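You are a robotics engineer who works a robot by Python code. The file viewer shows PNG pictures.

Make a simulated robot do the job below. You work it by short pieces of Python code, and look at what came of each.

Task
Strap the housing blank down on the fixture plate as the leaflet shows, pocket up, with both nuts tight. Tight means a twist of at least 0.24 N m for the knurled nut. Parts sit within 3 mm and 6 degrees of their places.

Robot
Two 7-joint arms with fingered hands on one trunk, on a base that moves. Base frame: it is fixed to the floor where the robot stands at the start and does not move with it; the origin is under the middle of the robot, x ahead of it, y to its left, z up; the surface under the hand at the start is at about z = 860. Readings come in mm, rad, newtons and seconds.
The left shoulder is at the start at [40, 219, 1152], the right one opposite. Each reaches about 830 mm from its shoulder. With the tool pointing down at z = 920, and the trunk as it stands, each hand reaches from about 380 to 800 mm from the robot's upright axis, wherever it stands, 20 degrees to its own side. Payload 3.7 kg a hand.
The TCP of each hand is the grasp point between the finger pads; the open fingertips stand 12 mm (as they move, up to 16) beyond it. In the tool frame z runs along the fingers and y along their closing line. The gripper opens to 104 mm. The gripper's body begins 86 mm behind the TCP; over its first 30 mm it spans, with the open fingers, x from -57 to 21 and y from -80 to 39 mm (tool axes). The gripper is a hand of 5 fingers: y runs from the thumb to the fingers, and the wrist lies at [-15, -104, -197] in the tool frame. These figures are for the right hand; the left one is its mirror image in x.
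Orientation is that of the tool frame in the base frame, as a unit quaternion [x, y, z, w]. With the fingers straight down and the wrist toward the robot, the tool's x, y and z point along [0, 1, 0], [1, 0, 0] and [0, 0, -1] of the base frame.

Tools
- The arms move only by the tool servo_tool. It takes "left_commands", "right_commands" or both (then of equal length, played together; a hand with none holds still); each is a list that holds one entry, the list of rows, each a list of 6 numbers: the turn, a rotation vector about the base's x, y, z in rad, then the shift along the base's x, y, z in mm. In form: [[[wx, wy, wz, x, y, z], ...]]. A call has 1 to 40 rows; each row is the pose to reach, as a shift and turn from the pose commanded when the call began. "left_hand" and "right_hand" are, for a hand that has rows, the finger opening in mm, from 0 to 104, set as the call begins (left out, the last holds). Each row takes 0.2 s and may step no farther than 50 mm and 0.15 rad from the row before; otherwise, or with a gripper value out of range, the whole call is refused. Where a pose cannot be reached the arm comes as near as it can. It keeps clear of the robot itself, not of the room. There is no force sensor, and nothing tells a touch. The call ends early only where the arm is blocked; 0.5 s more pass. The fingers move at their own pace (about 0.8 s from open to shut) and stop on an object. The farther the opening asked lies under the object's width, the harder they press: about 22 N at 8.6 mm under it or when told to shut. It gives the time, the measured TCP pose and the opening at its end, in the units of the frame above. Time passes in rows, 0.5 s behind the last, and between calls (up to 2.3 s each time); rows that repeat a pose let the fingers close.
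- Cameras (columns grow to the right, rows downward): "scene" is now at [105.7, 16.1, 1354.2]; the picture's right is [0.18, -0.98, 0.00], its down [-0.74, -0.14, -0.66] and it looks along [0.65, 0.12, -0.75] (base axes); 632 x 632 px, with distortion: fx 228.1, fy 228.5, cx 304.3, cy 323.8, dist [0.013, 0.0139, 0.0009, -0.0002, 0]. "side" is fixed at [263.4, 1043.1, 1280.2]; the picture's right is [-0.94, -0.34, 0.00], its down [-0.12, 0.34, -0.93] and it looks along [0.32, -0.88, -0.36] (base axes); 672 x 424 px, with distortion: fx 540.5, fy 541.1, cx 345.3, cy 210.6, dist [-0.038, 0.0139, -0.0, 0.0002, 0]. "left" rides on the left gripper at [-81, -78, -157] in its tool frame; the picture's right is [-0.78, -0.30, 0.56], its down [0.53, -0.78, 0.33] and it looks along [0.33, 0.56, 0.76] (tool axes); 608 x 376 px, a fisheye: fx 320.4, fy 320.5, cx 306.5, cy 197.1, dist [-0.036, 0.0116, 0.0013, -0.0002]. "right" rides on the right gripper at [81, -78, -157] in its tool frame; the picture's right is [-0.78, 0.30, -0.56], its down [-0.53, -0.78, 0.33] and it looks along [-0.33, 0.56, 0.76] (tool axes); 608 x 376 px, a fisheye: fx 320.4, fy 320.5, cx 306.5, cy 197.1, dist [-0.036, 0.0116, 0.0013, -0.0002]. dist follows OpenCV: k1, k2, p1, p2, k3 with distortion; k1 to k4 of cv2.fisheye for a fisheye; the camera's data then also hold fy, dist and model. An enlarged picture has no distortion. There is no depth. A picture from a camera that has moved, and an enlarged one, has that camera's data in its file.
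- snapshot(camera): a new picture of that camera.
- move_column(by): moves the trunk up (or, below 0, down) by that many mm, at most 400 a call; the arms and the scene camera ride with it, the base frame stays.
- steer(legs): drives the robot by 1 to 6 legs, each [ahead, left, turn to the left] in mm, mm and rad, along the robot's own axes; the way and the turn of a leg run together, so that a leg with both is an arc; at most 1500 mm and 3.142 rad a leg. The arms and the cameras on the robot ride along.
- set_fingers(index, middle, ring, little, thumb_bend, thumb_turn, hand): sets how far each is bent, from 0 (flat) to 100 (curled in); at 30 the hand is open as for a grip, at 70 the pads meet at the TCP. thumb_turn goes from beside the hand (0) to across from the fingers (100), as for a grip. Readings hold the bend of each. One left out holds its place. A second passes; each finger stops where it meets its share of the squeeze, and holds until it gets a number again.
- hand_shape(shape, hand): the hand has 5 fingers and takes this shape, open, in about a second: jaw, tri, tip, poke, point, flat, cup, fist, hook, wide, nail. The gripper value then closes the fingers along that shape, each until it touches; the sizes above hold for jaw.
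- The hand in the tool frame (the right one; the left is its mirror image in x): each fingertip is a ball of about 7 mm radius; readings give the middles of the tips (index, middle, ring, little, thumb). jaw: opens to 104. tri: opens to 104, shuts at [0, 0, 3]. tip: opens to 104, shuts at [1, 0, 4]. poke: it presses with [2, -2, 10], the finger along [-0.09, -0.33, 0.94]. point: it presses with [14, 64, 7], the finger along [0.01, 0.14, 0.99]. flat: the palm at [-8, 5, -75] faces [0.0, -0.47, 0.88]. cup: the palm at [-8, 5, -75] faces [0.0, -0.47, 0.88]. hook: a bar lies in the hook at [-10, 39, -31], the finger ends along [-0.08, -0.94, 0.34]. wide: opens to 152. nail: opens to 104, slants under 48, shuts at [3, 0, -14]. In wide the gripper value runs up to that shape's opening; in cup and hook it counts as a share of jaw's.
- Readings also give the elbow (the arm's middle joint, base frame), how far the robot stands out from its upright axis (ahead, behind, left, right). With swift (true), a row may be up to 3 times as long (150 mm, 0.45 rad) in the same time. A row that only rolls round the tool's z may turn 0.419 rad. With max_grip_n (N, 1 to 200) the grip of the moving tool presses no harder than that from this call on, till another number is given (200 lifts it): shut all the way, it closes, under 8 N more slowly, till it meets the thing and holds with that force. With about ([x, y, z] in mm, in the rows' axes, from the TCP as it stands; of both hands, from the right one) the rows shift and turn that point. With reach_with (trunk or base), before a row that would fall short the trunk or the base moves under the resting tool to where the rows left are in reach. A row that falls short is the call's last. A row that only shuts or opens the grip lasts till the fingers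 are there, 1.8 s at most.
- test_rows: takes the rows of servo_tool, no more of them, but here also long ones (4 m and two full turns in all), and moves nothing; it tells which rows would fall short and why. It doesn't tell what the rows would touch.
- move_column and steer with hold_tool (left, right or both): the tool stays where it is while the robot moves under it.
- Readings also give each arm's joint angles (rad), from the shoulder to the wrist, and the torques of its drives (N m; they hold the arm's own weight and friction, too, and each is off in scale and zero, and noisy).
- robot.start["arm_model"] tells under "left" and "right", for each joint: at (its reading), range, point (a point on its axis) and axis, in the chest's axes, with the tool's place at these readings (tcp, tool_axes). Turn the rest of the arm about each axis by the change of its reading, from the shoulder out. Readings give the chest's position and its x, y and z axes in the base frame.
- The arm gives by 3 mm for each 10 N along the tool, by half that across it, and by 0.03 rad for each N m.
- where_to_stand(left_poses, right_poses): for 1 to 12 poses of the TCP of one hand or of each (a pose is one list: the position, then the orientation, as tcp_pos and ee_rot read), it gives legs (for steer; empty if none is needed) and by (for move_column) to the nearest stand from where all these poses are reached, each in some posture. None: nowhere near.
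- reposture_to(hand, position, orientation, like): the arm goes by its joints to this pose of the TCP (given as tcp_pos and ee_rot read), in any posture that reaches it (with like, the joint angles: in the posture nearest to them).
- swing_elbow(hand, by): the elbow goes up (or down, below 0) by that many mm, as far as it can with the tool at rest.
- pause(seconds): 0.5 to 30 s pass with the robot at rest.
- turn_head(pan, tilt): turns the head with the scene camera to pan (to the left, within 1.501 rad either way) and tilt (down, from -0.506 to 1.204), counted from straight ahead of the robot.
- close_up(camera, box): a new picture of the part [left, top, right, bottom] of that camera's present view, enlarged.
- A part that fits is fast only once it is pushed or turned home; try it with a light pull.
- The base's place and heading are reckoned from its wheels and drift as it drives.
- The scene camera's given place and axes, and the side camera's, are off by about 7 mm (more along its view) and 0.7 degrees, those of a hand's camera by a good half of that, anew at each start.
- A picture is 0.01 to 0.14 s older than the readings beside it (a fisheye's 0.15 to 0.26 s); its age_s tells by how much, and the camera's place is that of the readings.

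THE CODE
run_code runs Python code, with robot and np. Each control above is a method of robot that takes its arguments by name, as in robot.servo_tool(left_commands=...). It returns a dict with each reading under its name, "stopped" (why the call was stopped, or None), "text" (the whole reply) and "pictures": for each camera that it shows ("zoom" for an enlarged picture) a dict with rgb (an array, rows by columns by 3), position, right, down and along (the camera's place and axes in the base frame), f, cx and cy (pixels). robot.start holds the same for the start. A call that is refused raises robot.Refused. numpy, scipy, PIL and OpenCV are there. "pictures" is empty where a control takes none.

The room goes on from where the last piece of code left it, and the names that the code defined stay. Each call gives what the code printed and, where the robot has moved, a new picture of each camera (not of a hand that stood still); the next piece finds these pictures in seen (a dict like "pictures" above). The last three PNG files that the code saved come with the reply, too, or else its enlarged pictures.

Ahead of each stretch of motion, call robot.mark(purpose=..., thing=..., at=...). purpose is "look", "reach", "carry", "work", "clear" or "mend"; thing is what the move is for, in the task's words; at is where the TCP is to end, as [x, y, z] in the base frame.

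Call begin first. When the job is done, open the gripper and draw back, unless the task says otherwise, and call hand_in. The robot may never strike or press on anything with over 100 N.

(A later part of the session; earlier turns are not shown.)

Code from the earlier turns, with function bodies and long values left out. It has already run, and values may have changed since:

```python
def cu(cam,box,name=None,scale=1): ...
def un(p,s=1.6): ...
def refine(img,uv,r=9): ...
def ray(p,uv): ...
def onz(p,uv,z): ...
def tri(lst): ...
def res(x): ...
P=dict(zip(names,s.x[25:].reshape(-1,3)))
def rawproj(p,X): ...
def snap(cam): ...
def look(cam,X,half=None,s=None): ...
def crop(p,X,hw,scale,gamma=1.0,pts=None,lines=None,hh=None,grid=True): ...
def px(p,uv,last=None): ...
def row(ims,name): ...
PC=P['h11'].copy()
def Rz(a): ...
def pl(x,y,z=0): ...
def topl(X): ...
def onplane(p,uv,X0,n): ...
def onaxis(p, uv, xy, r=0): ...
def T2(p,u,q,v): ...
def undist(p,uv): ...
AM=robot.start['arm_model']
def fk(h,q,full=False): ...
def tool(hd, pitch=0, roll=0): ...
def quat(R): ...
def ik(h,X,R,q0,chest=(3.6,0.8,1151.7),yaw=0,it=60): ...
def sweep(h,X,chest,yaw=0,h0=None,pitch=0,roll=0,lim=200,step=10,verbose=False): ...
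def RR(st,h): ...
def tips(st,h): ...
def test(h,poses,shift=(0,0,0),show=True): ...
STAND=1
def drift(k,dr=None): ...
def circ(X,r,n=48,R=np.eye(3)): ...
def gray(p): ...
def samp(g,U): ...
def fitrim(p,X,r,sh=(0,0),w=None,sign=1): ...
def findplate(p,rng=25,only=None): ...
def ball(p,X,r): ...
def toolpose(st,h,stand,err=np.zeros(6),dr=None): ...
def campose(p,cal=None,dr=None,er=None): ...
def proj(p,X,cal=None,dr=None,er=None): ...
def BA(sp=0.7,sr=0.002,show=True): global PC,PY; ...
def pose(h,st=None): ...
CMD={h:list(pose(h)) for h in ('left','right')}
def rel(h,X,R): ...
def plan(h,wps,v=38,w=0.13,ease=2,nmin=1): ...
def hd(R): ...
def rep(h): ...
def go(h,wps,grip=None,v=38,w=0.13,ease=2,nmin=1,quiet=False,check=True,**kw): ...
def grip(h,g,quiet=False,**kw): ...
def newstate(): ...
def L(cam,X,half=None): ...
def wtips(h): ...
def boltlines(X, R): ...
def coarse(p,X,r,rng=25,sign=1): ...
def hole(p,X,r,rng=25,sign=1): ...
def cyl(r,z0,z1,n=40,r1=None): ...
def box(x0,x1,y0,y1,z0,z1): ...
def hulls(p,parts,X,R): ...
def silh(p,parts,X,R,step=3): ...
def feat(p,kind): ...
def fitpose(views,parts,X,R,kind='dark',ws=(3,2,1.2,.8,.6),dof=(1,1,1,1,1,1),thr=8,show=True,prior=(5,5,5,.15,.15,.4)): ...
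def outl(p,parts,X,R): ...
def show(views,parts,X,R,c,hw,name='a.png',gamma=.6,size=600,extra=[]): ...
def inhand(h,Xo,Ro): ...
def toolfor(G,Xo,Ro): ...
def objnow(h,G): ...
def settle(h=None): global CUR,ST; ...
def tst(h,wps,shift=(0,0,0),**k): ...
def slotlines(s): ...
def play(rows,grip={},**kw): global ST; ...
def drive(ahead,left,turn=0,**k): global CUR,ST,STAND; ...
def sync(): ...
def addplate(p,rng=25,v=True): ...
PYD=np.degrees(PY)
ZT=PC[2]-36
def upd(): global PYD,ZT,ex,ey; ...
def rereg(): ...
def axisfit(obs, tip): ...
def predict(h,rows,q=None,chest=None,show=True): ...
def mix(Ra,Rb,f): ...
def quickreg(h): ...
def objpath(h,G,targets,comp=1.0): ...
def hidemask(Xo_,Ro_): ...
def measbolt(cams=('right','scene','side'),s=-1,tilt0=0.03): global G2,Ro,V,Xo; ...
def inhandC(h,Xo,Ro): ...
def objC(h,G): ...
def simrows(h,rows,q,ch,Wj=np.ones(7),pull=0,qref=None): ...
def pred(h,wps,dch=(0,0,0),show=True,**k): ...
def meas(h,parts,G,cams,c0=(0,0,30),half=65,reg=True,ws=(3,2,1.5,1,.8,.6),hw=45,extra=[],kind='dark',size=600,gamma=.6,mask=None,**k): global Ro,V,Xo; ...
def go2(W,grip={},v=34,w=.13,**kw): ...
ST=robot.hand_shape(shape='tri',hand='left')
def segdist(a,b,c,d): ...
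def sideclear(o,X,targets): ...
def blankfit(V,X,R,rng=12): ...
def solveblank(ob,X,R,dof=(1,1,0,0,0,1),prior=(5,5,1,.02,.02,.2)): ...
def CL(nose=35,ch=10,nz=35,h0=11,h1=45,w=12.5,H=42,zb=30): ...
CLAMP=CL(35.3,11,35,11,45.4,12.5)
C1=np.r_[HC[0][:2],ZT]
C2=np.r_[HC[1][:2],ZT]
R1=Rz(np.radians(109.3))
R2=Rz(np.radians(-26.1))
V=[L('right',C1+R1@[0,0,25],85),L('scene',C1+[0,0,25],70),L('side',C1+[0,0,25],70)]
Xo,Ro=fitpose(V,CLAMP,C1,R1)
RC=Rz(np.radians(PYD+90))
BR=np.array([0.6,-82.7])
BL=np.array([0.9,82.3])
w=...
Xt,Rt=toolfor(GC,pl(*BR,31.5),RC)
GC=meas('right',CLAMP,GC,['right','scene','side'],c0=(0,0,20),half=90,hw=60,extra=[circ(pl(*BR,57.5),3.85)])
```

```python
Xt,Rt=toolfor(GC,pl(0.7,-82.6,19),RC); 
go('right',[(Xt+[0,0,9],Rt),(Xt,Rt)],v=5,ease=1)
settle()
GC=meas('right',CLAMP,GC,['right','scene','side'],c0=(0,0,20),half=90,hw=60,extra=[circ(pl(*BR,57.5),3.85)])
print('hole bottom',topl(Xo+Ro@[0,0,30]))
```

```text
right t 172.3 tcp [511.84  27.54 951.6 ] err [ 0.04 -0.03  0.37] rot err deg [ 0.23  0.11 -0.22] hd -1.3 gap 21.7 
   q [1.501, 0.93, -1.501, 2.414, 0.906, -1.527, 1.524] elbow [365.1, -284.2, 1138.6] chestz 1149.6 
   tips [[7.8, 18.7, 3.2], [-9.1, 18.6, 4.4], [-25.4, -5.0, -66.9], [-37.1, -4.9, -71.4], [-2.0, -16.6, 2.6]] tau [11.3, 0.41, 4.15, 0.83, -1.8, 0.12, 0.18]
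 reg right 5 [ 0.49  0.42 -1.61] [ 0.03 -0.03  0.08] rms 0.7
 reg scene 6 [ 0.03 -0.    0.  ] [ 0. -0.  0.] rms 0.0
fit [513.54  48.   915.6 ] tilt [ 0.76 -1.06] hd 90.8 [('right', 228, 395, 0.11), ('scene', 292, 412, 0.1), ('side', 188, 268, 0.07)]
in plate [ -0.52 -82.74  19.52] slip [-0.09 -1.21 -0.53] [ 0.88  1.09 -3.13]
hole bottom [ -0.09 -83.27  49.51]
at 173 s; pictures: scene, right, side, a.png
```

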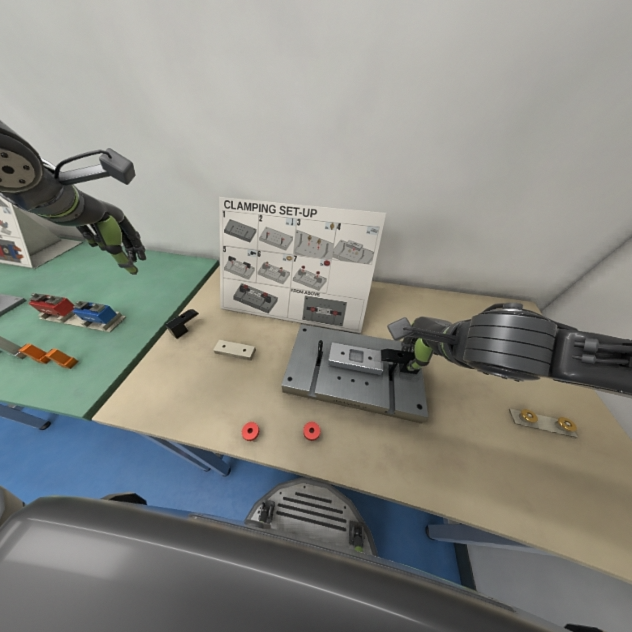

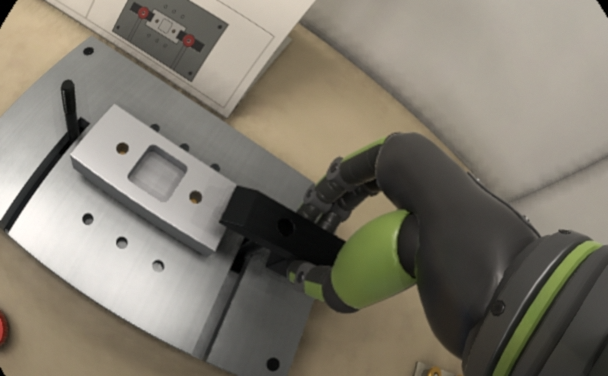

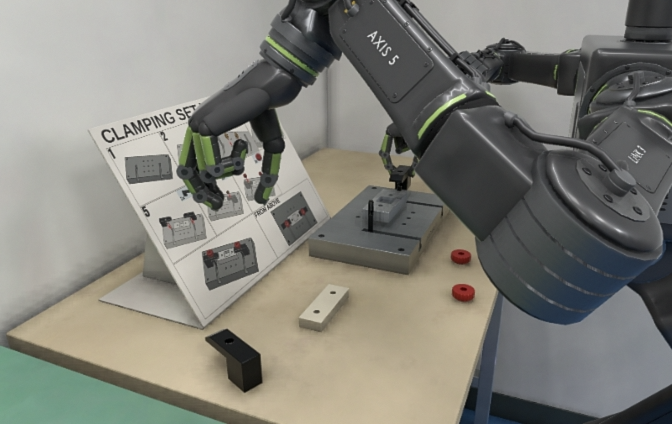

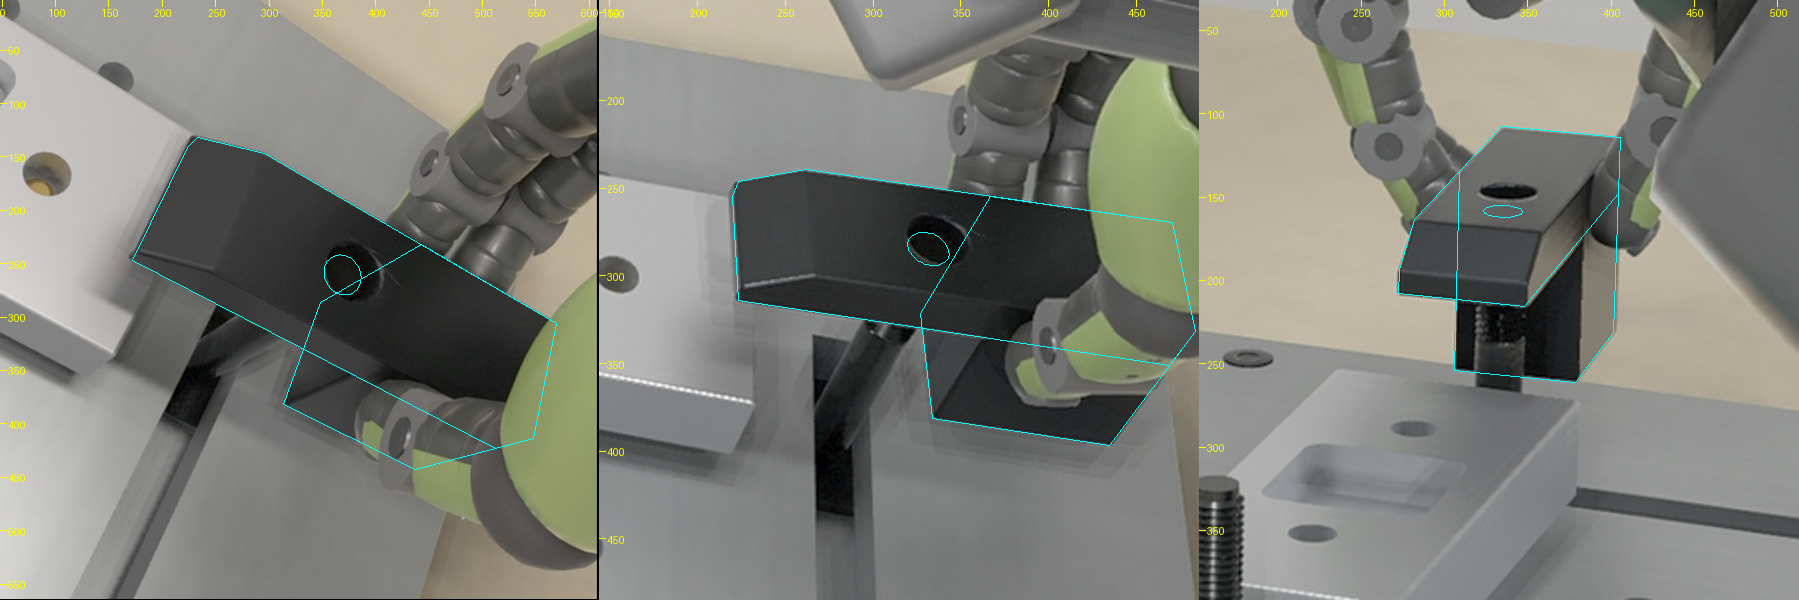

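```python
Xa,Ra=toolfor(GC,pl(0.5,-82.7,12),RC); Xt,Rt=toolfor(GC,pl(0.6,-82.6,0.3),RC)
go('right',[(Xa,Ra),(Xt,Rt)],v=5,w=.02,ease=1)
settle()
GC=meas('right',CLAMP,GC,['right','scene','side'],c0=(0,0,25),half=90,hw=60,extra=[circ(pl(*BR,57.5),3.85)],mask=hidemask)
print('hole bottom',topl(Xo+Ro@[0,0,30]))
```

```text
right t 174.4 tcp [511.74  28.94 934.8 ] err [0.39 0.46 2.44] rot err deg [ 0.01 -0.22  0.1 ] hd -4.2 gap 21.9 
   q [1.459, 0.887, -1.541, 2.421, 0.81, -1.588, 1.606] elbow [374.6, -272.7, 1129.2] chestz 1149.6 
   tips [[7.8, 18.7, 3.2], [-9.1, 18.6, 4.4], [-25.4, -5.0, -66.9], [-37.1, -4.9, -71.4], [0.0, -16.9, 3.1]] tau [11.41, 0.59, 4.11, 1.75, -1.81, -0.05, 0.21]
 reg right 4 [-0.73 -0.02  0.07] [-0.04  0.05  0.09] rms 0.4
 reg scene 6 [0.04 0.01 0.  ] [ 0. -0.  0.] rms 0.0
fit [514.49  49.16 897.68] tilt [0.55 0.56] hd 86.1 [('right', 192, 398, 0.06), ('scene', 203, 417, 0.11), ('side', 145, 281, 0.11)]
in plate [  0.39 -81.54   1.59] slip [ 1.08 -0.22 -1.27] [ 0.47 -0.64  1.57]
hole bottom [  0.67 -81.23  31.59]
at 175 s; pictures: scene, right, side, a.png
```

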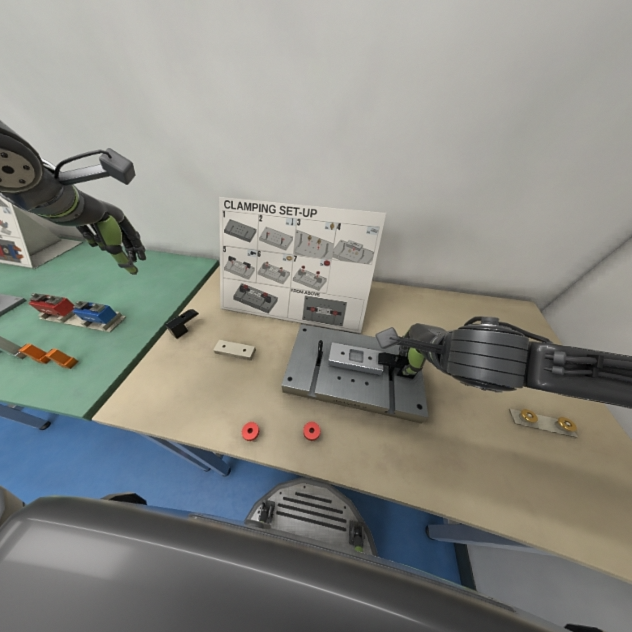

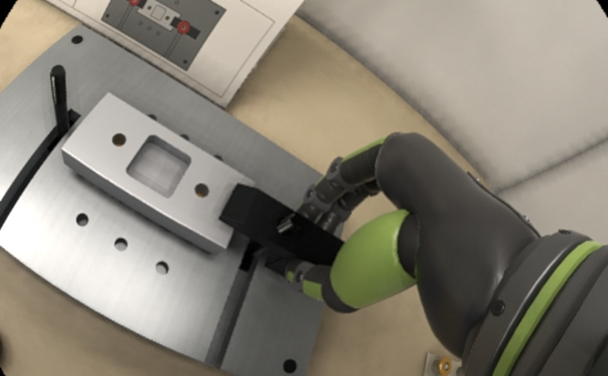

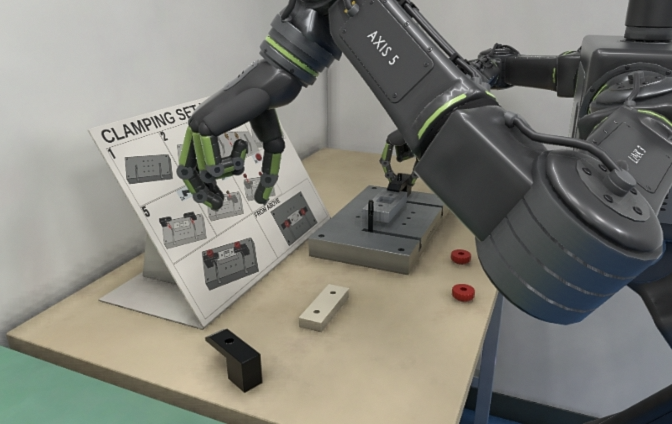

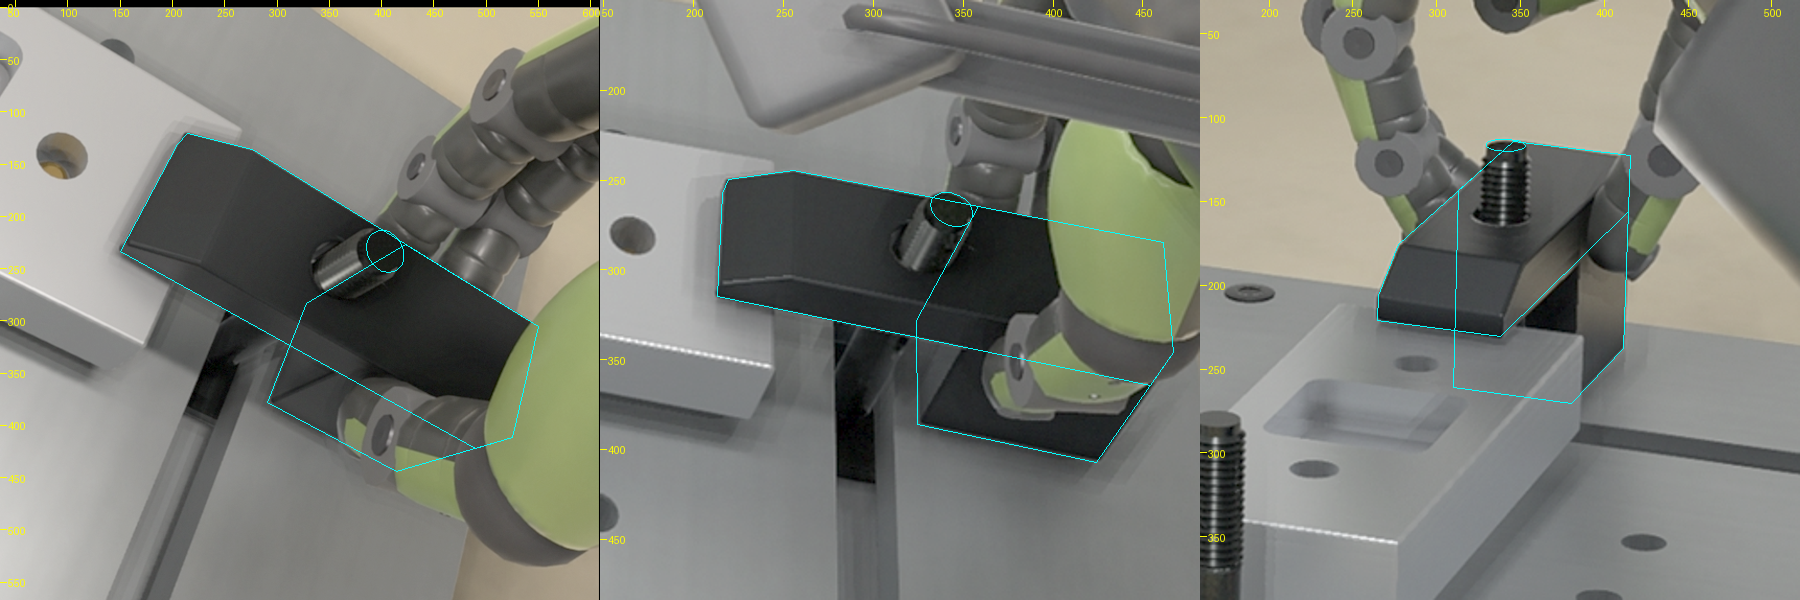

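```python
Xt,Rt=toolfor(GC,pl(0.6,-82.2,-0.6),Rz(np.radians(PYD+90.3)))
go('right',[(Xt,Rt)],v=5,w=.03,ease=1)
settle()
GC=meas('right',CLAMP,GC,['right','scene','side'],c0=(0,0,25),half=90,hw=60,extra=[circ(pl(*BR,57.5),3.85)],mask=hidemask)
for H in (-40,-20,0,20,40,60):
    print('heading',H)
    for W in (P['W1'],P['W2']):
        w=[(CMD['right'][0]+[0,0,50],None),(W+[0,0,60],tool(H)),(W+[0,0,2],None)]
        o=pred('right',w)
```

```text
right t 175.6 tcp [512.84  28.64 932.5 ] err [0.95 1.27 2.57] rot err deg [-0.09  0.45 -0.06] hd -2.5 gap 21.9 
   q [1.45, 0.913, -1.543, 2.423, 0.799, -1.543, 1.573] elbow [365.4, -279.6, 1125.7] chestz 1149.6 
   tips [[7.8, 18.7, 3.2], [-9.1, 18.6, 4.4], [-25.4, -5.0, -66.9], [-37.1, -4.9, -71.4], [0.0, -16.9, 3.1]] tau [10.52, 0.13, 3.9, 1.12, -1.42, -0.17, 0.16]
 reg right 4 [ 0.26 -0.11 -0.78] [-0.05 -0.    0.01] rms 0.4
 reg scene 6 [ 0.04 -0.01  0.01] [-0.   -0.01  0.  ] rms 0.0
fit [514.36  49.12 896.15] tilt [ 1.33 -0.23] hd 87.6 [('right', 207, 399, 0.08), ('scene', 197, 415, 0.1), ('side', 130, 277, 0.12)]
in plate [  0.26 -81.58   0.07] slip [ 0.64 -0.32 -0.66] [1.32 0.16 0.42]
heading -40
 elbow min y -361, max y -280, min z 1130 at [ 363. -281. 1130.] end q [ 1.34  1.55 -1.64  2.36  0.69 -1.39  1.66] end elbow [ 176. -361. 1143.] max e 0.3
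 elbow min y -362, max y -280, min z 1130 at [ 363. -281. 1130.] end q [ 1.36  1.69 -1.66  2.25  0.74 -1.2   1.48] end elbow [ 133. -361. 1152.] max e 0.4
heading -20
 elbow min y -362, max y -280, min z 1130 at [ 363. -281. 1130.] end q [ 1.35  1.68 -1.66  2.34  0.74 -1.07  1.28] end elbow [ 138. -361. 1151.] max e 0.4
 elbow min y -361, max y -280, min z 1130 at [ 363. -281. 1130.] end q [ 1.38  1.79 -1.68  2.21  0.85 -0.91  1.05] end elbow [ 103. -358. 1157.] max e 0.2
heading 0
 elbow min y -361, max y -280, min z 1130 at [ 363. -281. 1130.] end q [ 1.37  1.75 -1.67  2.26  0.96 -0.79  0.76] end elbow [ 115. -360. 1155.] max e 0.2
 elbow min y -362, max y -280, min z 1130 at [ 363. -281. 1130.] end q [ 1.39  1.83 -1.68  2.11  1.18 -0.7   0.45] end elbow [  91. -356. 1159.] max e 0.2
heading 20
 elbow min y -362, max y -280, min z 1130 at [ 363. -281. 1130.] end q [ 1.37  1.76 -1.66  2.15  1.4  -0.67  0.08] end elbow [ 112. -359. 1156.] max e 0.2
 elbow min y -361, max y -280, min z 1130 at [ 363. -281. 1130.] end q [ 1.41  1.81 -1.69  1.98  1.67 -0.68 -0.27] end elbow [  96. -357. 1157.] max e 0.3
heading 40
 elbow min y -362, max y -280, min z 1130 at [ 363. -281. 1130.] end q [ 1.39  1.72 -1.65  2.    1.83 -0.75 -0.59] end elbow [ 126. -361. 1153.] max e 0.3
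 elbow min y -362, max y -280, min z 1130 at [ 363. -281. 1130.] end q [ 1.43  1.75 -1.69  1.82  2.02 -0.83 -0.86] end elbow [ 116. -360. 1153.] max e 0.2
heading 60
 elbow min y -362, max y -280, min z 1130 at [ 363. -281. 1130.] end q [ 1.39  1.63 -1.63  1.86  2.08 -0.94 -1.06] end elbow [ 152. -362. 1149.] max e 0.3
 elbow min y -362, max y -280, min z 1130 at [ 363. -281. 1130.] end q [ 1.41  1.65 -1.65  1.67  2.19 -1.06 -1.27] end elbow [ 146. -362. 1149.] max e 0.3
at 176 s; pictures: scene, side, a.png
```

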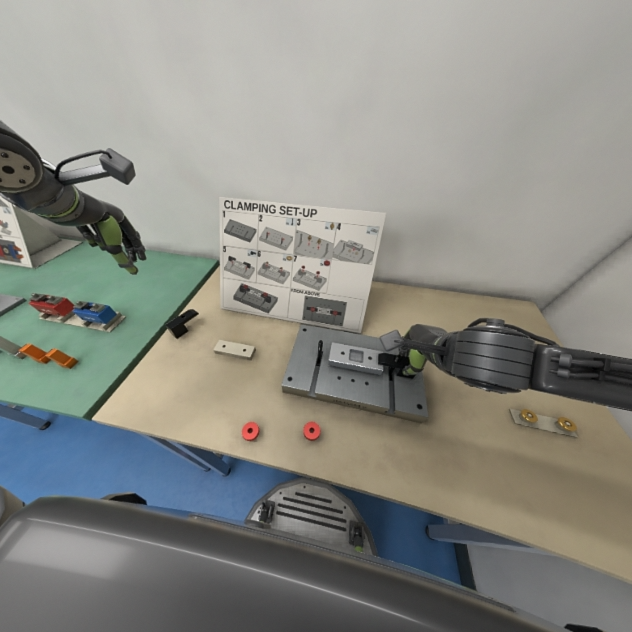

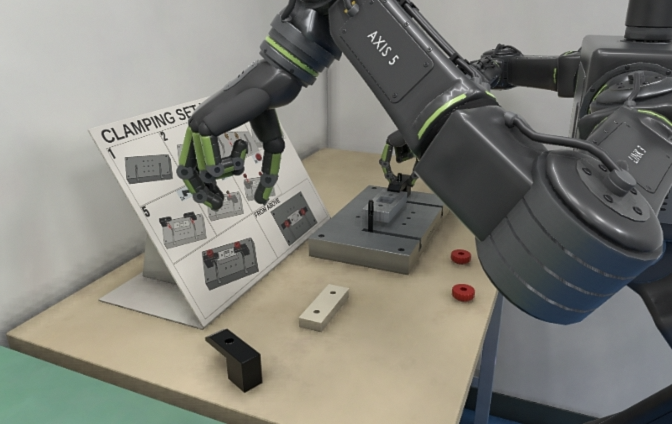

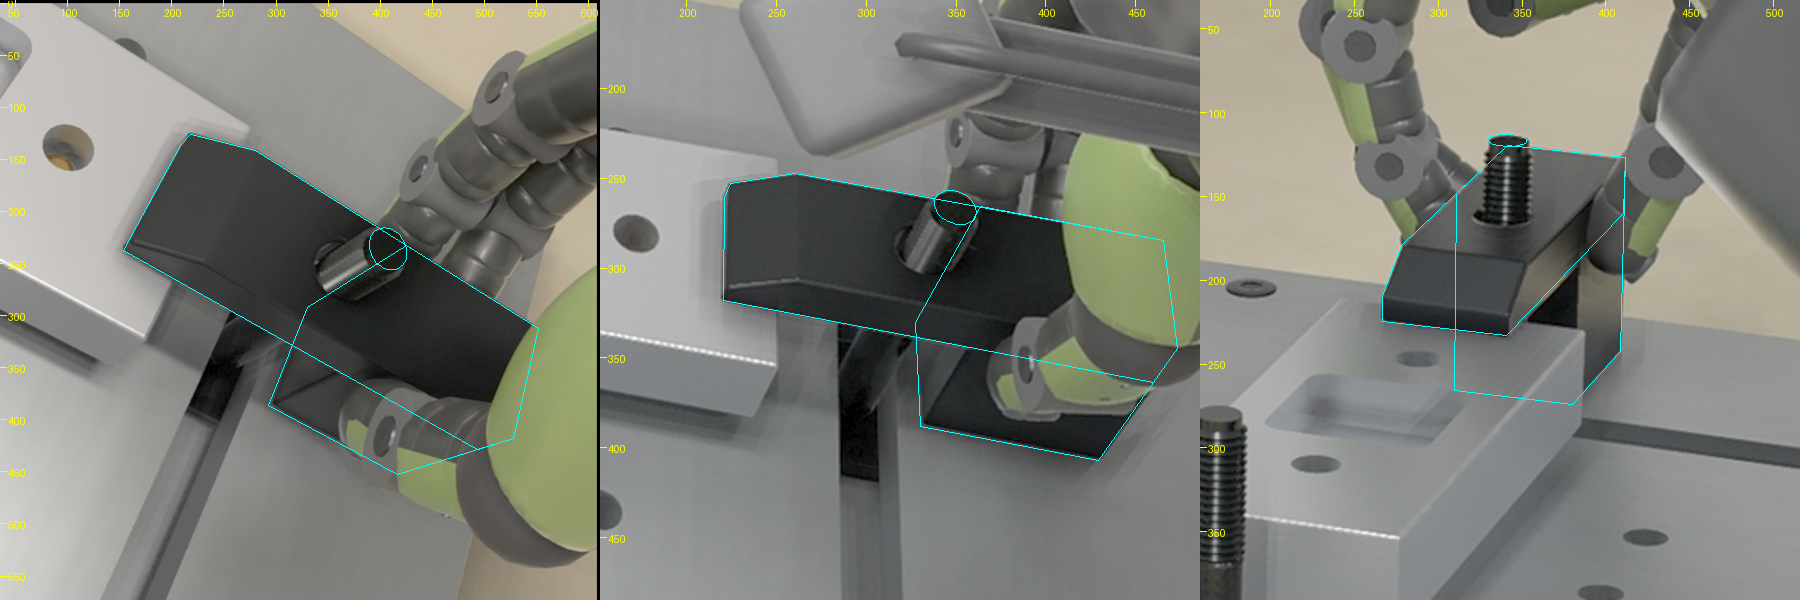

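```python
def sweep(h,B,dch,H0,q0=None,z=50):
    ch=np.array(ST['chest position']); D,t=drift(STAND); ch=D@ch+t+np.array(dch,float)
    X=pl(*B,z); q=ST[h+'_joint angles'] if q0 is None else q0
    X0,R0=CMD[h]; X0=X0+np.array(dch)
    rows=[(X0+(X-X0)*f,mix(R0,tool(H0),f)) for f in np.linspace(.05,1,20)]
    q=simrows(h,rows,q,ch)[-1][0]; res=[]
    for sg in (-1,1):
        Hs=H0+sg*np.arange(0,260,10); o=simrows(h,[(X,tool(H)) for H in Hs],q,ch); lo,hi=np.array(AM[h]['range']).T
        last=None;why=''
        for H,(qq,el,wr,e) in zip(Hs,o):
            m=np.minimum(qq-lo,hi-qq)
            if m.min()<.04: why='q%d'%(m.argmin()+1); break
            if el[1]<-340: why='wall'; break
            if el[2]<960: why='table'; break
            last=H
        res.append((last,why))
    return res
for dch in ((0,0,0),(-50,0,0),(-90,0,0),(-50,50,0),(-90,50,0),(-90,-50,0),(0,50,0)):
    print(dch,'R@R',sweep('right',BR,dch,40),'R@L',sweep('right',BL,dch,40),'L@L',sweep('left',BL,dch,-40),'L@R',sweep('left',BR,dch,-40))
```

```text
(0, 0, 0) R@R [(np.int64(-30), 'q6'), (np.int64(180), 'q6')] R@L [(np.int64(-20), 'q6'), (np.int64(180), 'q6')] L@L [(np.int64(-160), 'q6'), (np.int64(0), 'q6')] L@R [(np.int64(-170), 'q6'), (np.int64(0), 'q6')]
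(-50, 0, 0) R@R [(np.int64(-40), 'q6'), (np.int64(170), 'q6')] R@L [(np.int64(-30), 'q6'), (np.int64(170), 'q6')] L@L [(np.int64(-150), 'q6'), (np.int64(10), 'q6')] L@R [(np.int64(-150), 'q2'), (np.int64(10), 'q6')]
(-90, 0, 0) R@R [(np.int64(-40), 'q6'), (np.int64(160), 'q6')] R@L [(np.int64(-40), 'q6'), (np.int64(150), 'q6')] L@L [(np.int64(-150), 'q6'), (np.int64(10), 'q6')] L@R [(np.int64(-130), 'q2'), (np.int64(20), 'q6')]
(-50, 50, 0) R@R [(np.int64(-40), 'q6'), (np.int64(160), 'q6')] R@L [(np.int64(-30), 'q6'), (np.int64(170), 'q6')] L@L [(np.int64(-160), 'q6'), (np.int64(0), 'q6')] L@R [(np.int64(-130), 'q2'), (np.int64(10), 'q2')]
(-90, 50, 0) R@R [(np.int64(-50), 'q6'), (np.int64(150), 'q6')] R@L [(np.int64(-40), 'q6'), (np.int64(160), 'q6')] L@L [(np.int64(-150), 'q6'), (np.int64(10), 'q6')] L@R [(np.int64(-110), 'q2'), (np.int64(10), 'q2')]
(-90, -50, 0) R@R [(np.int64(-40), 'q6'), (np.int64(160), 'q6')] R@L [(np.int64(-40), 'q6'), (np.int64(140), 'q2')] L@L [(np.int64(-140), 'q6'), (np.int64(20), 'q6')] L@R [(np.int64(-160), 'q6'), (np.int64(10), 'q6')]
(0, 50, 0) R@R [(np.int64(-30), 'q6'), (np.int64(170), 'q6')] R@L [(np.int64(-20), 'q6'), (np.int64(180), 'q6')] L@L [(np.int64(-170), 'q6'), (np.int64(-10), 'q6')] L@R [(np.int64(-150), 'q2'), (np.int64(0), 'q6')]
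at 176 s; pictures: none, as the robot has not moved
```

```python
G2=C2+R2@[-22,0,36]; Rl=tool(63.9); print(G2)
TL=pl(0.9,82.3+22,0)
wl=[(G2+[0,0,60],Rl),(G2,None),(G2+[0,0,40],None),((540,420,990),tool(30)),(TL+[0,0,103],tool(-2.4)),(TL+[0,0,36],None)]
def qs(o): 
    Q=np.array([a[0] for a in o]); return Q.min(0).round(2),Q.max(0).round(2)
for dch in ((0,0,0),(-50,50,0),(-50,40,0),(-80,40,0)):
    print(dch)
    o=pred('left',wl,dch); print('   ',qs(o))
    for Xp,H in (((600,-110,1010),55),((540,-110,990),20),((500,-180,960),0)):
        o=pred('right',[(CMD['right'][0]+[0,0,50],None),(Xp,tool(H))],dch)
print(AM['left']['range'])
```

```text
[557.16 601.62 896.08]
(0, 0, 0)
 elbow min y 527, max y 700, min z 1057 at [ 419.  539. 1057.] end q [ 1.21  0.53 -1.29  2.24  0.72 -1.8   1.43] end elbow [ 419.  539. 1057.] max e 2.4
    (array([ 0.94,  0.49, -1.29,  1.98,  0.72, -2.01,  0.99]), array([ 1.34,  1.34, -0.75,  2.29,  1.12, -1.76,  1.71]))
 elbow min y -333, max y -280, min z 1130 at [ 363. -281. 1130.] end q [ 1.54  1.17 -1.35  1.69  1.87 -1.18 -0.47] end elbow [ 293. -329. 1151.] max e 0.1
 elbow min y -352, max y -280, min z 1130 at [ 363. -281. 1130.] end q [ 1.55  1.39 -1.42  2.18  1.36 -1.11  0.5 ] end elbow [ 228. -352. 1152.] max e 0.2
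 elbow min y -362, max y -280, min z 1130 at [ 363. -281. 1130.] end q [ 1.49  1.63 -1.47  2.3   1.16 -1.1   0.78] end elbow [ 154. -362. 1152.] max e 0.2
(-50, 50, 0)
 elbow min y 525, max y 744, min z 1051 at [ 390.  536. 1051.] end q [ 1.22  0.35 -1.27  1.97  0.67 -1.75  1.34] end elbow [ 390.  536. 1051.] max e 2.0
    (array([ 1.02,  0.31, -1.27,  1.83,  0.66, -2.01,  0.96]), array([ 1.34,  1.28, -0.75,  2.07,  1.11, -1.75,  1.7 ]))
 elbow min y -280, max y -239, min z 1125 at [ 303. -239. 1125.] end q [ 1.56  1.07 -1.36  1.36  1.93 -1.26 -0.71] end elbow [ 270. -263. 1152.] max e 0.2
 elbow min y -299, max y -239, min z 1125 at [ 303. -239. 1125.] end q [ 1.56  1.35 -1.44  1.91  1.46 -1.06  0.25] end elbow [ 191. -299. 1152.] max e 0.3
 elbow min y -311, max y -239, min z 1125 at [ 303. -239. 1125.] end q [ 1.51  1.56 -1.49  2.03  1.25 -1.03  0.56] end elbow [ 126. -311. 1150.] max e 0.3
(-50, 40, 0)
 elbow min y 522, max y 734, min z 1046 at [ 385.  534. 1046.] end q [ 1.19  0.38 -1.24  1.99  0.66 -1.76  1.31] end elbow [ 385.  534. 1046.] max e 0.4
    (array([ 1.02,  0.34, -1.24,  1.82,  0.66, -2.01,  0.95]), array([ 1.33,  1.28, -0.75,  2.08,  1.11, -1.76,  1.68]))
 elbow min y -288, max y -247, min z 1125 at [ 305. -247. 1125.] end q [ 1.55  1.07 -1.36  1.38  1.92 -1.25 -0.68] end elbow [ 272. -272. 1152.] max e 0.2
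 elbow min y -308, max y -247, min z 1125 at [ 305. -247. 1125.] end q [ 1.56  1.33 -1.44  1.93  1.44 -1.06  0.29] end elbow [ 196. -308. 1152.] max e 0.3
 elbow min y -320, max y -247, min z 1125 at [ 305. -247. 1125.] end q [ 1.51  1.54 -1.49  2.05  1.23 -1.04  0.6 ] end elbow [ 130. -320. 1150.] max e 0.3
(-80, 40, 0)
 elbow min y 518, max y 732, min z 1045 at [ 357.  529. 1045.] end q [ 1.19  0.36 -1.21  1.88  0.65 -1.7   1.23] end elbow [ 357.  529. 1045.] max e 0.2
    (array([ 1.05,  0.32, -1.21,  1.69,  0.62, -1.96,  0.92]), array([ 1.36,  1.26, -0.75,  1.96,  1.09, -1.7 ,  1.62]))
 elbow min y -276, max y -246, min z 1125 at [ 277. -246. 1125.] end q [ 1.55  0.97 -1.35  1.22  1.91 -1.28 -0.74] end elbow [ 269. -254. 1152.] max e 0.2
 elbow min y -299, max y -246, min z 1125 at [ 277. -246. 1125.] end q [ 1.56  1.25 -1.44  1.81  1.45 -1.06  0.25] end elbow [ 191. -299. 1152.] max e 0.2
 elbow min y -317, max y -246, min z 1125 at [ 277. -246. 1125.] end q [ 1.51  1.45 -1.49  1.95  1.24 -1.04  0.58] end elbow [ 128. -317. 1149.] max e 0.3
[[-1.15192, 2.96706], [-0.40143, 2.56563], [-2.56563, 2.56563], [0.03491, 2.51327], [-2.86234, 2.86234], [-2.00713, 2.00713], [-3.00197, 3.00197]]
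at 176 s; pictures: none, as the robot has not moved
```

```python
robot.mark(purpose='clear',thing='clamp',at=(CMD['right'][0]+[0,0,58]).tolist())
grip('right',44,quiet=True)
go('right',[(CMD['right'][0]+[0,0,58],None)],quiet=True)
robot.mark(purpose='reach',thing='second clamp',at=G2.tolist())
drive(-80,40); sync(); settle(); sync()
addplate(L('scene',PC,70)); addplate(L('right',PC,90)); rereg()
print(CMD); print(ST['text'][:600])
```

```text
scene 6 [-0.2   1.64]
right 3 [-3.93  0.  ]
PC [517.49 130.72 896.13] -2.352938071167824 drift [-0.52 -3.    0.01]
{'left': [array([ 468.51,  633.39, 1091.5 ]), array([[-0.47,  0.89,  0.  ],
       [ 0.89,  0.47, -0.  ],
       [-0.  , -0.  , -1.  ]])], 'right': [array([432.18,  66.69, 988.4 ]), array([[ 0.04,  1.  ,  0.03],
       [ 1.  , -0.04,  0.03],
       [ 0.04,  0.03, -1.  ]])]}
time_s: 181.6
left_tcp_pos: [469.1, 636.4, 1091.5]
left_ee_rot: [0.517, 0.856, -0.001, 0.001]
left_finger_gap: 31.6
left_shape: tri
left_bend: [58.0, 58.0, 95.0, 96.0, 57.0, 100.0]
left_fingertips: [[-9.3, 21.7, 4.1], [8.0, 21.7, 4.2], [25.3, -6.5, -55.0], [36.6, -7.5, -62.1], [0.4, -22.6, 2.3]]
left_joint angles: [1.271, 1.349, -0.728, 2.005, 1.159, -1.763, 0.946]
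left_joint torques: [11.32, 1.8, 3.37, -1.09, -1.15, 0.34, 0.13]
left_elbow: [158.4, 743.2, 1142.2]
right_tcp_pos: [432.7, 69.7, 988.4]
right_ee_rot: [0.722, 0.691, 0.022, -0.003]
right_finger_gap: 44.9
right_shape: tri
right_bend:
at 182 s; pictures: scene, right, left, side, 956_zoom.png, 958_zoom.png
```

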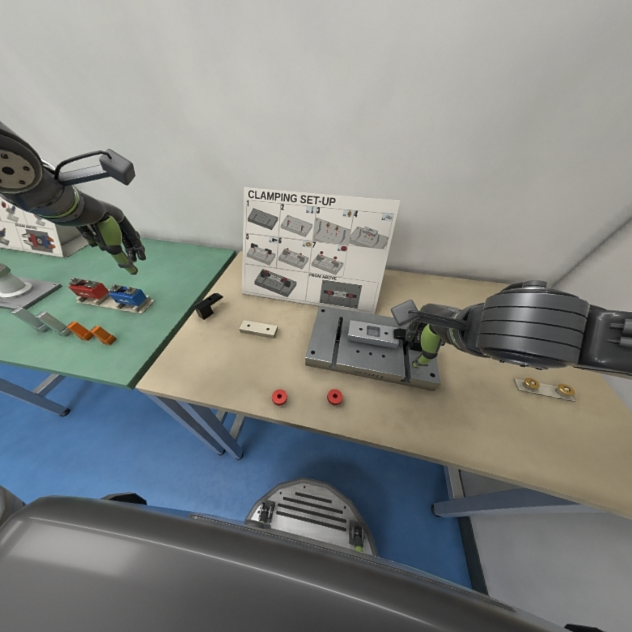

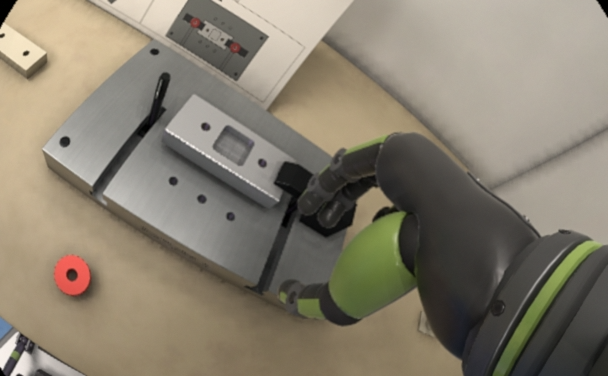

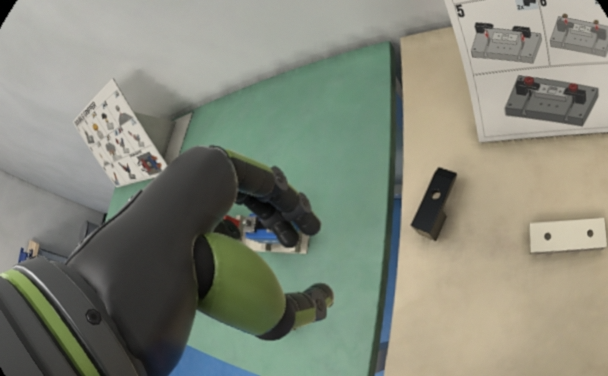

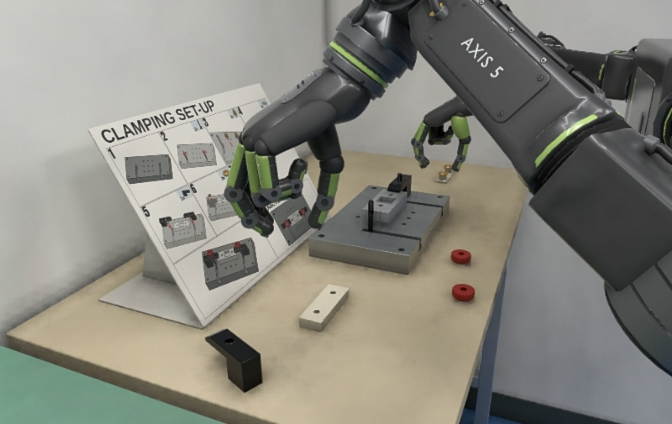

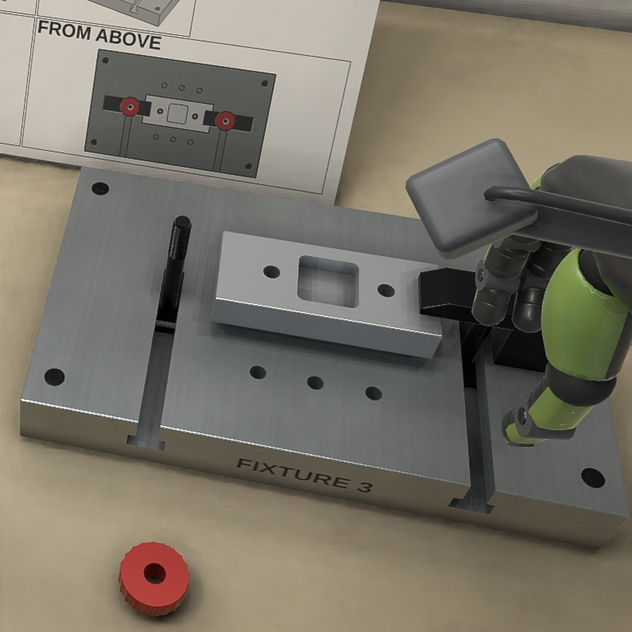

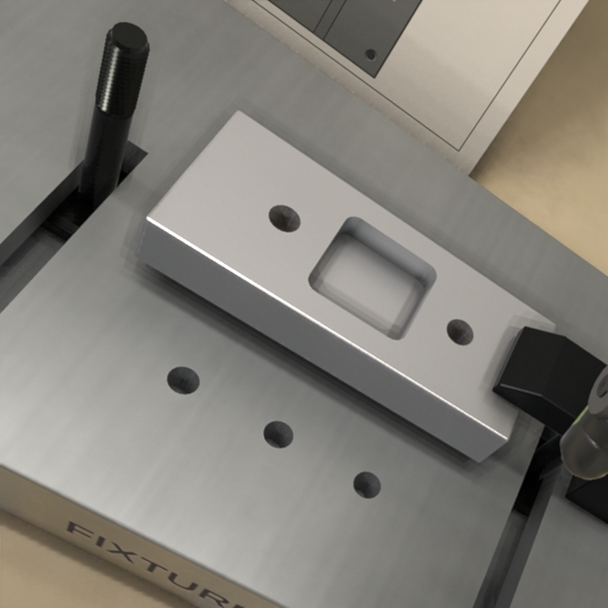

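```python
V=[L('left',C2+[0,0,25],70),L('scene',C2+[0,0,25],70),L('side',C2+[0,0,25],70)]
X2,R2f=fitpose(V,CLAMP,C2,R2,dof=(1,1,0,0,0,1)); show(V,CLAMP,X2,R2f,C2+[0,0,25],60,name='a.png',size=500)
for p in V: fitpose([p],CLAMP,C2,R2,dof=(1,1,0,0,0,1))
WASH=[cyl(12.5,0,4)]
Wm=(P['W1']+P['W2'])/2
V=[L('scene',Wm,60),L('side',Wm,60)]
ex_=[circ(P[n],12.5) for n in('W1','W2')]+[circ(P[n],5.5) for n in('W1','W2')]+[circ(P[n]-[0,0,4],12.5) for n in('W1','W2')]
show(V,None,None,None,Wm,60,name='b.png',size=850,extra=ex_,gamma=1)
V=[L('right',pl(*BL,35),45),L('scene',pl(*BL,35),45),L('side',pl(*BL,35),45)]
TIP=[cyl(4.6,5,55),cyl(3.85,55,57.5)]
Xb,Rb=fitpose(V,TIP,pl(*BL,0),np.eye(3),dof=(1,1,1,1,1,0)); print(topl(Xb),topl(Xb+Rb@[0,0,57.5]))
show(V,TIP,Xb,Rb,pl(*BL,35),40,name='c.png',size=500)
```

```text
fit [576.83 592.32 860.08] tilt [0. 0.] hd -25.9 [('left', 308, 369, 0.33), ('scene', 216, 234, 0.23), ('side', 310, 329, 0.1)]
fit [577.49 592.23 860.08] tilt [0. 0.] hd -26.2 [('left', 301, 369, 0.11)]
fit [576.5  592.09 860.08] tilt [0. 0.] hd -24.8 [('scene', 217, 233, 0.27)]
fit [576.85 592.13 860.08] tilt [0. 0.] hd -26.0 [('side', 326, 328, 0.14)]
fit [521.94 213.04 896.27] tilt [-0.14 -0.03] hd -0.0 [('right', 104, 133, 0.18), ('scene', 103, 123, 0.19), ('side', 139, 149, 0.16)]
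[ 1.06 82.43  0.14] [ 0.92 82.4  57.64]
at 182 s; pictures: a.png, b.png, c.png
```

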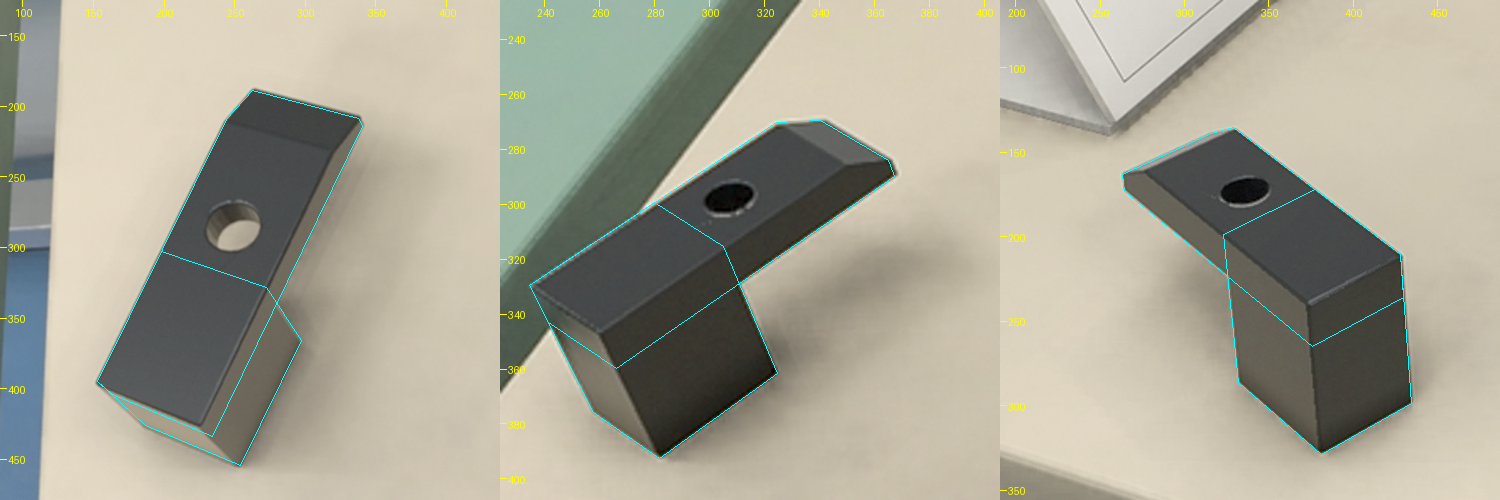

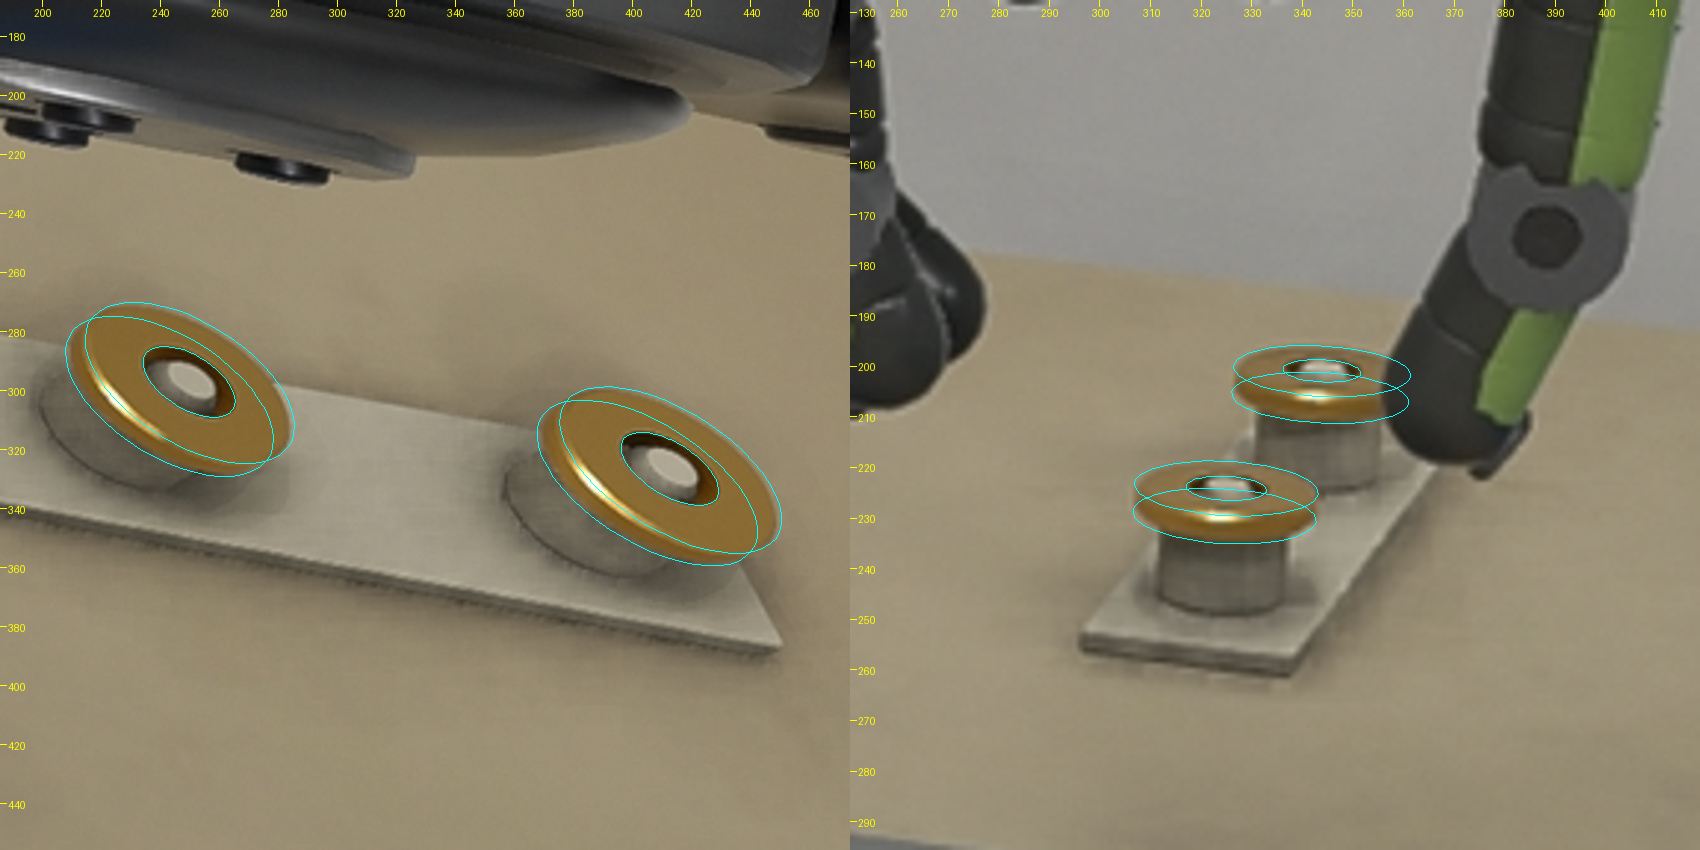

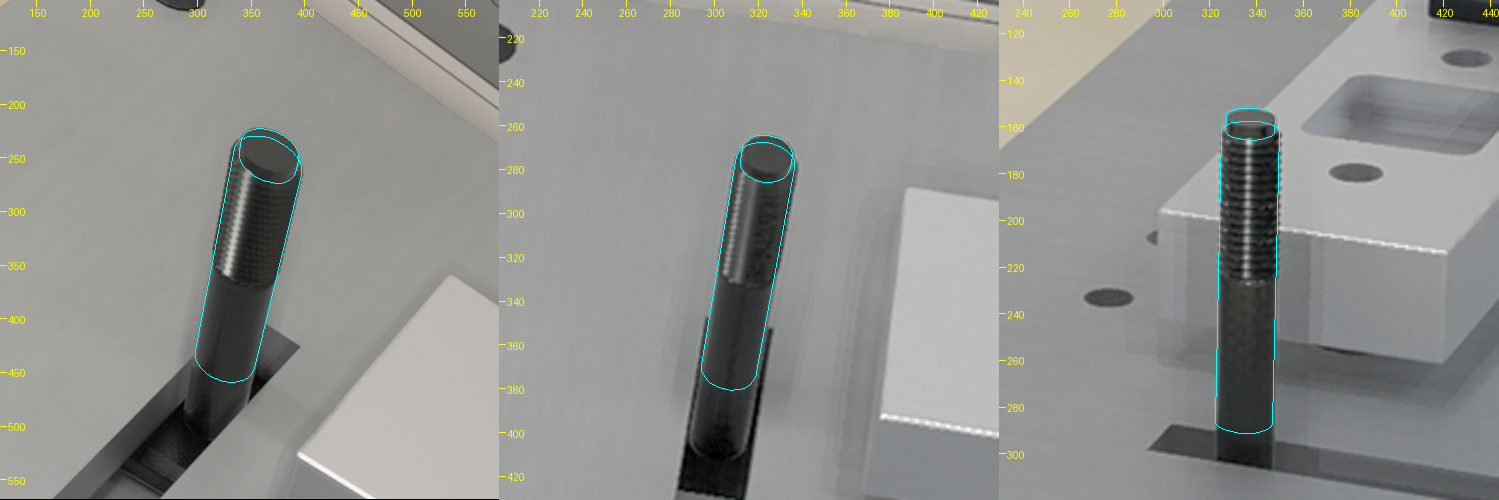

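```python
C2=np.array([577.2,592.2,ZT]); G2=C2+R2@[-21,0,36]; Rw=tool(-2.4)
GW=P['W1']+[0,0,1.3]-Rw[:,1]*0.9
wl=[(G2+[-10,4,75],tool(58)),(G2+[0,0,35],Rl),(G2,None)]
wr=[((455,-80,975),Rw),(GW+[0,6,45],None),(GW+[0,0,22],None),(GW,None)]
o=pred('left',wl); o=pred('right',wr)
robot.mark(purpose='reach',thing='second clamp and first washer',at=G2.tolist())
go2({'left':wl,'right':wr},{'left':50,'right':42}); settle(); rep('left'); rep('right')
V=[L('left',C2+[0,0,25],80),L('scene',C2+[0,0,25],70),L('side',C2+[0,0,25],70)]
X2,R2f=fitpose(V[:1],CLAMP,C2,R2,dof=(1,1,1,0,0,1)); show(V,CLAMP,X2,R2f,C2+[0,0,25],60,name='a.png',size=600)
X,R=pose('left'); print('clamp in tool',R.T@(X2-X),inhandC('left',X2,R2f)[0])
W0=P['W1']-[0,0,4]
V=[L('right',W0,45),L('scene',W0,45),L('side',W0,45)]
Xw,Rw_=fitpose(V[:1],WASH,W0,np.eye(3),kind='gold',dof=(1,1,1,0,0,0)); show(V,WASH,Xw,Rw_,W0+[0,0,8],40,name='b.png',size=600,gamma=.8)
X,R=pose('right'); print('washer mid in tool',R.T@(Xw+[0,0,2]-X),R.T@(W0+[0,0,2]-X),inhandC('right',W0+[0,0,2],Rw_)[0])
```

```text
elbow min y 675, max y 737, min z 1055 at [ 256.  675. 1055.] end q [ 1.04  0.92 -1.01  1.68  0.62 -1.81  1.64] end elbow [ 256.  675. 1055.] max e 0.1
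 elbow min y -322, max y -250, min z 1144 at [  96. -321. 1144.] end q [ 1.36  1.56 -1.6   1.95  1.11 -0.79  0.63] end elbow [  96. -321. 1144.] max e 0.3
left t 185.6 tcp [557.92 603.3  896.8 ] err [-0.42  1.86  0.67] rot err deg [ 0.08  0.33 -0.02] hd 63.9 gap 48.0 
   q [1.03, 0.929, -0.998, 1.702, 0.618, -1.82, 1.634] elbow [255.5, 680.7, 1053.0] chestz 1149.7 
   tips [[-8.8, 31.7, 3.9], [8.1, 32.4, 4.4], [25.3, -6.5, -55.0], [36.6, -7.5, -62.1], [0.5, -32.4, 3.1]] tau [17.46, 2.74, 3.63, 0.74, -1.25, -0.08, 0.08]
right t 185.6 tcp [ 472.92 -219.21  879.2 ] err [ 0.74 -1.53 -2.26] rot err deg [-0.01 -0.32 -0.02] hd -2.4 gap 43.0 
   q [1.269, 1.569, -1.513, 1.958, 1.096, -0.778, 0.639] elbow [99.8, -319.6, 1144.9] chestz 1149.7 
   tips [[9.7, 27.8, 4.0], [-8.5, 27.1, 3.4], [-25.1, -6.9, -55.1], [-36.0, -7.6, -62.4], [0.0, -29.2, 2.8]] tau [7.31, 2.57, 4.27, 1.0, -0.46, 0.49, 0.23]
fit [575.63 590.3  861.98] tilt [0. 0.] hd -26.0 [('left', 287, 396, 0.06)]
clamp in tool [-21.83  -3.83  34.7 ] [-20.43  -2.39  34.14]
fit [ 475.58 -219.87  869.65] tilt [0. 0.] hd 0.0 [('right', 94, 96, 0.12)]
washer mid in tool [-0.55  2.65  7.56] [1.5  0.09 1.04] [0.  0.9 3.3]
at 186 s; pictures: scene, right, left, side, a.png, b.png
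```

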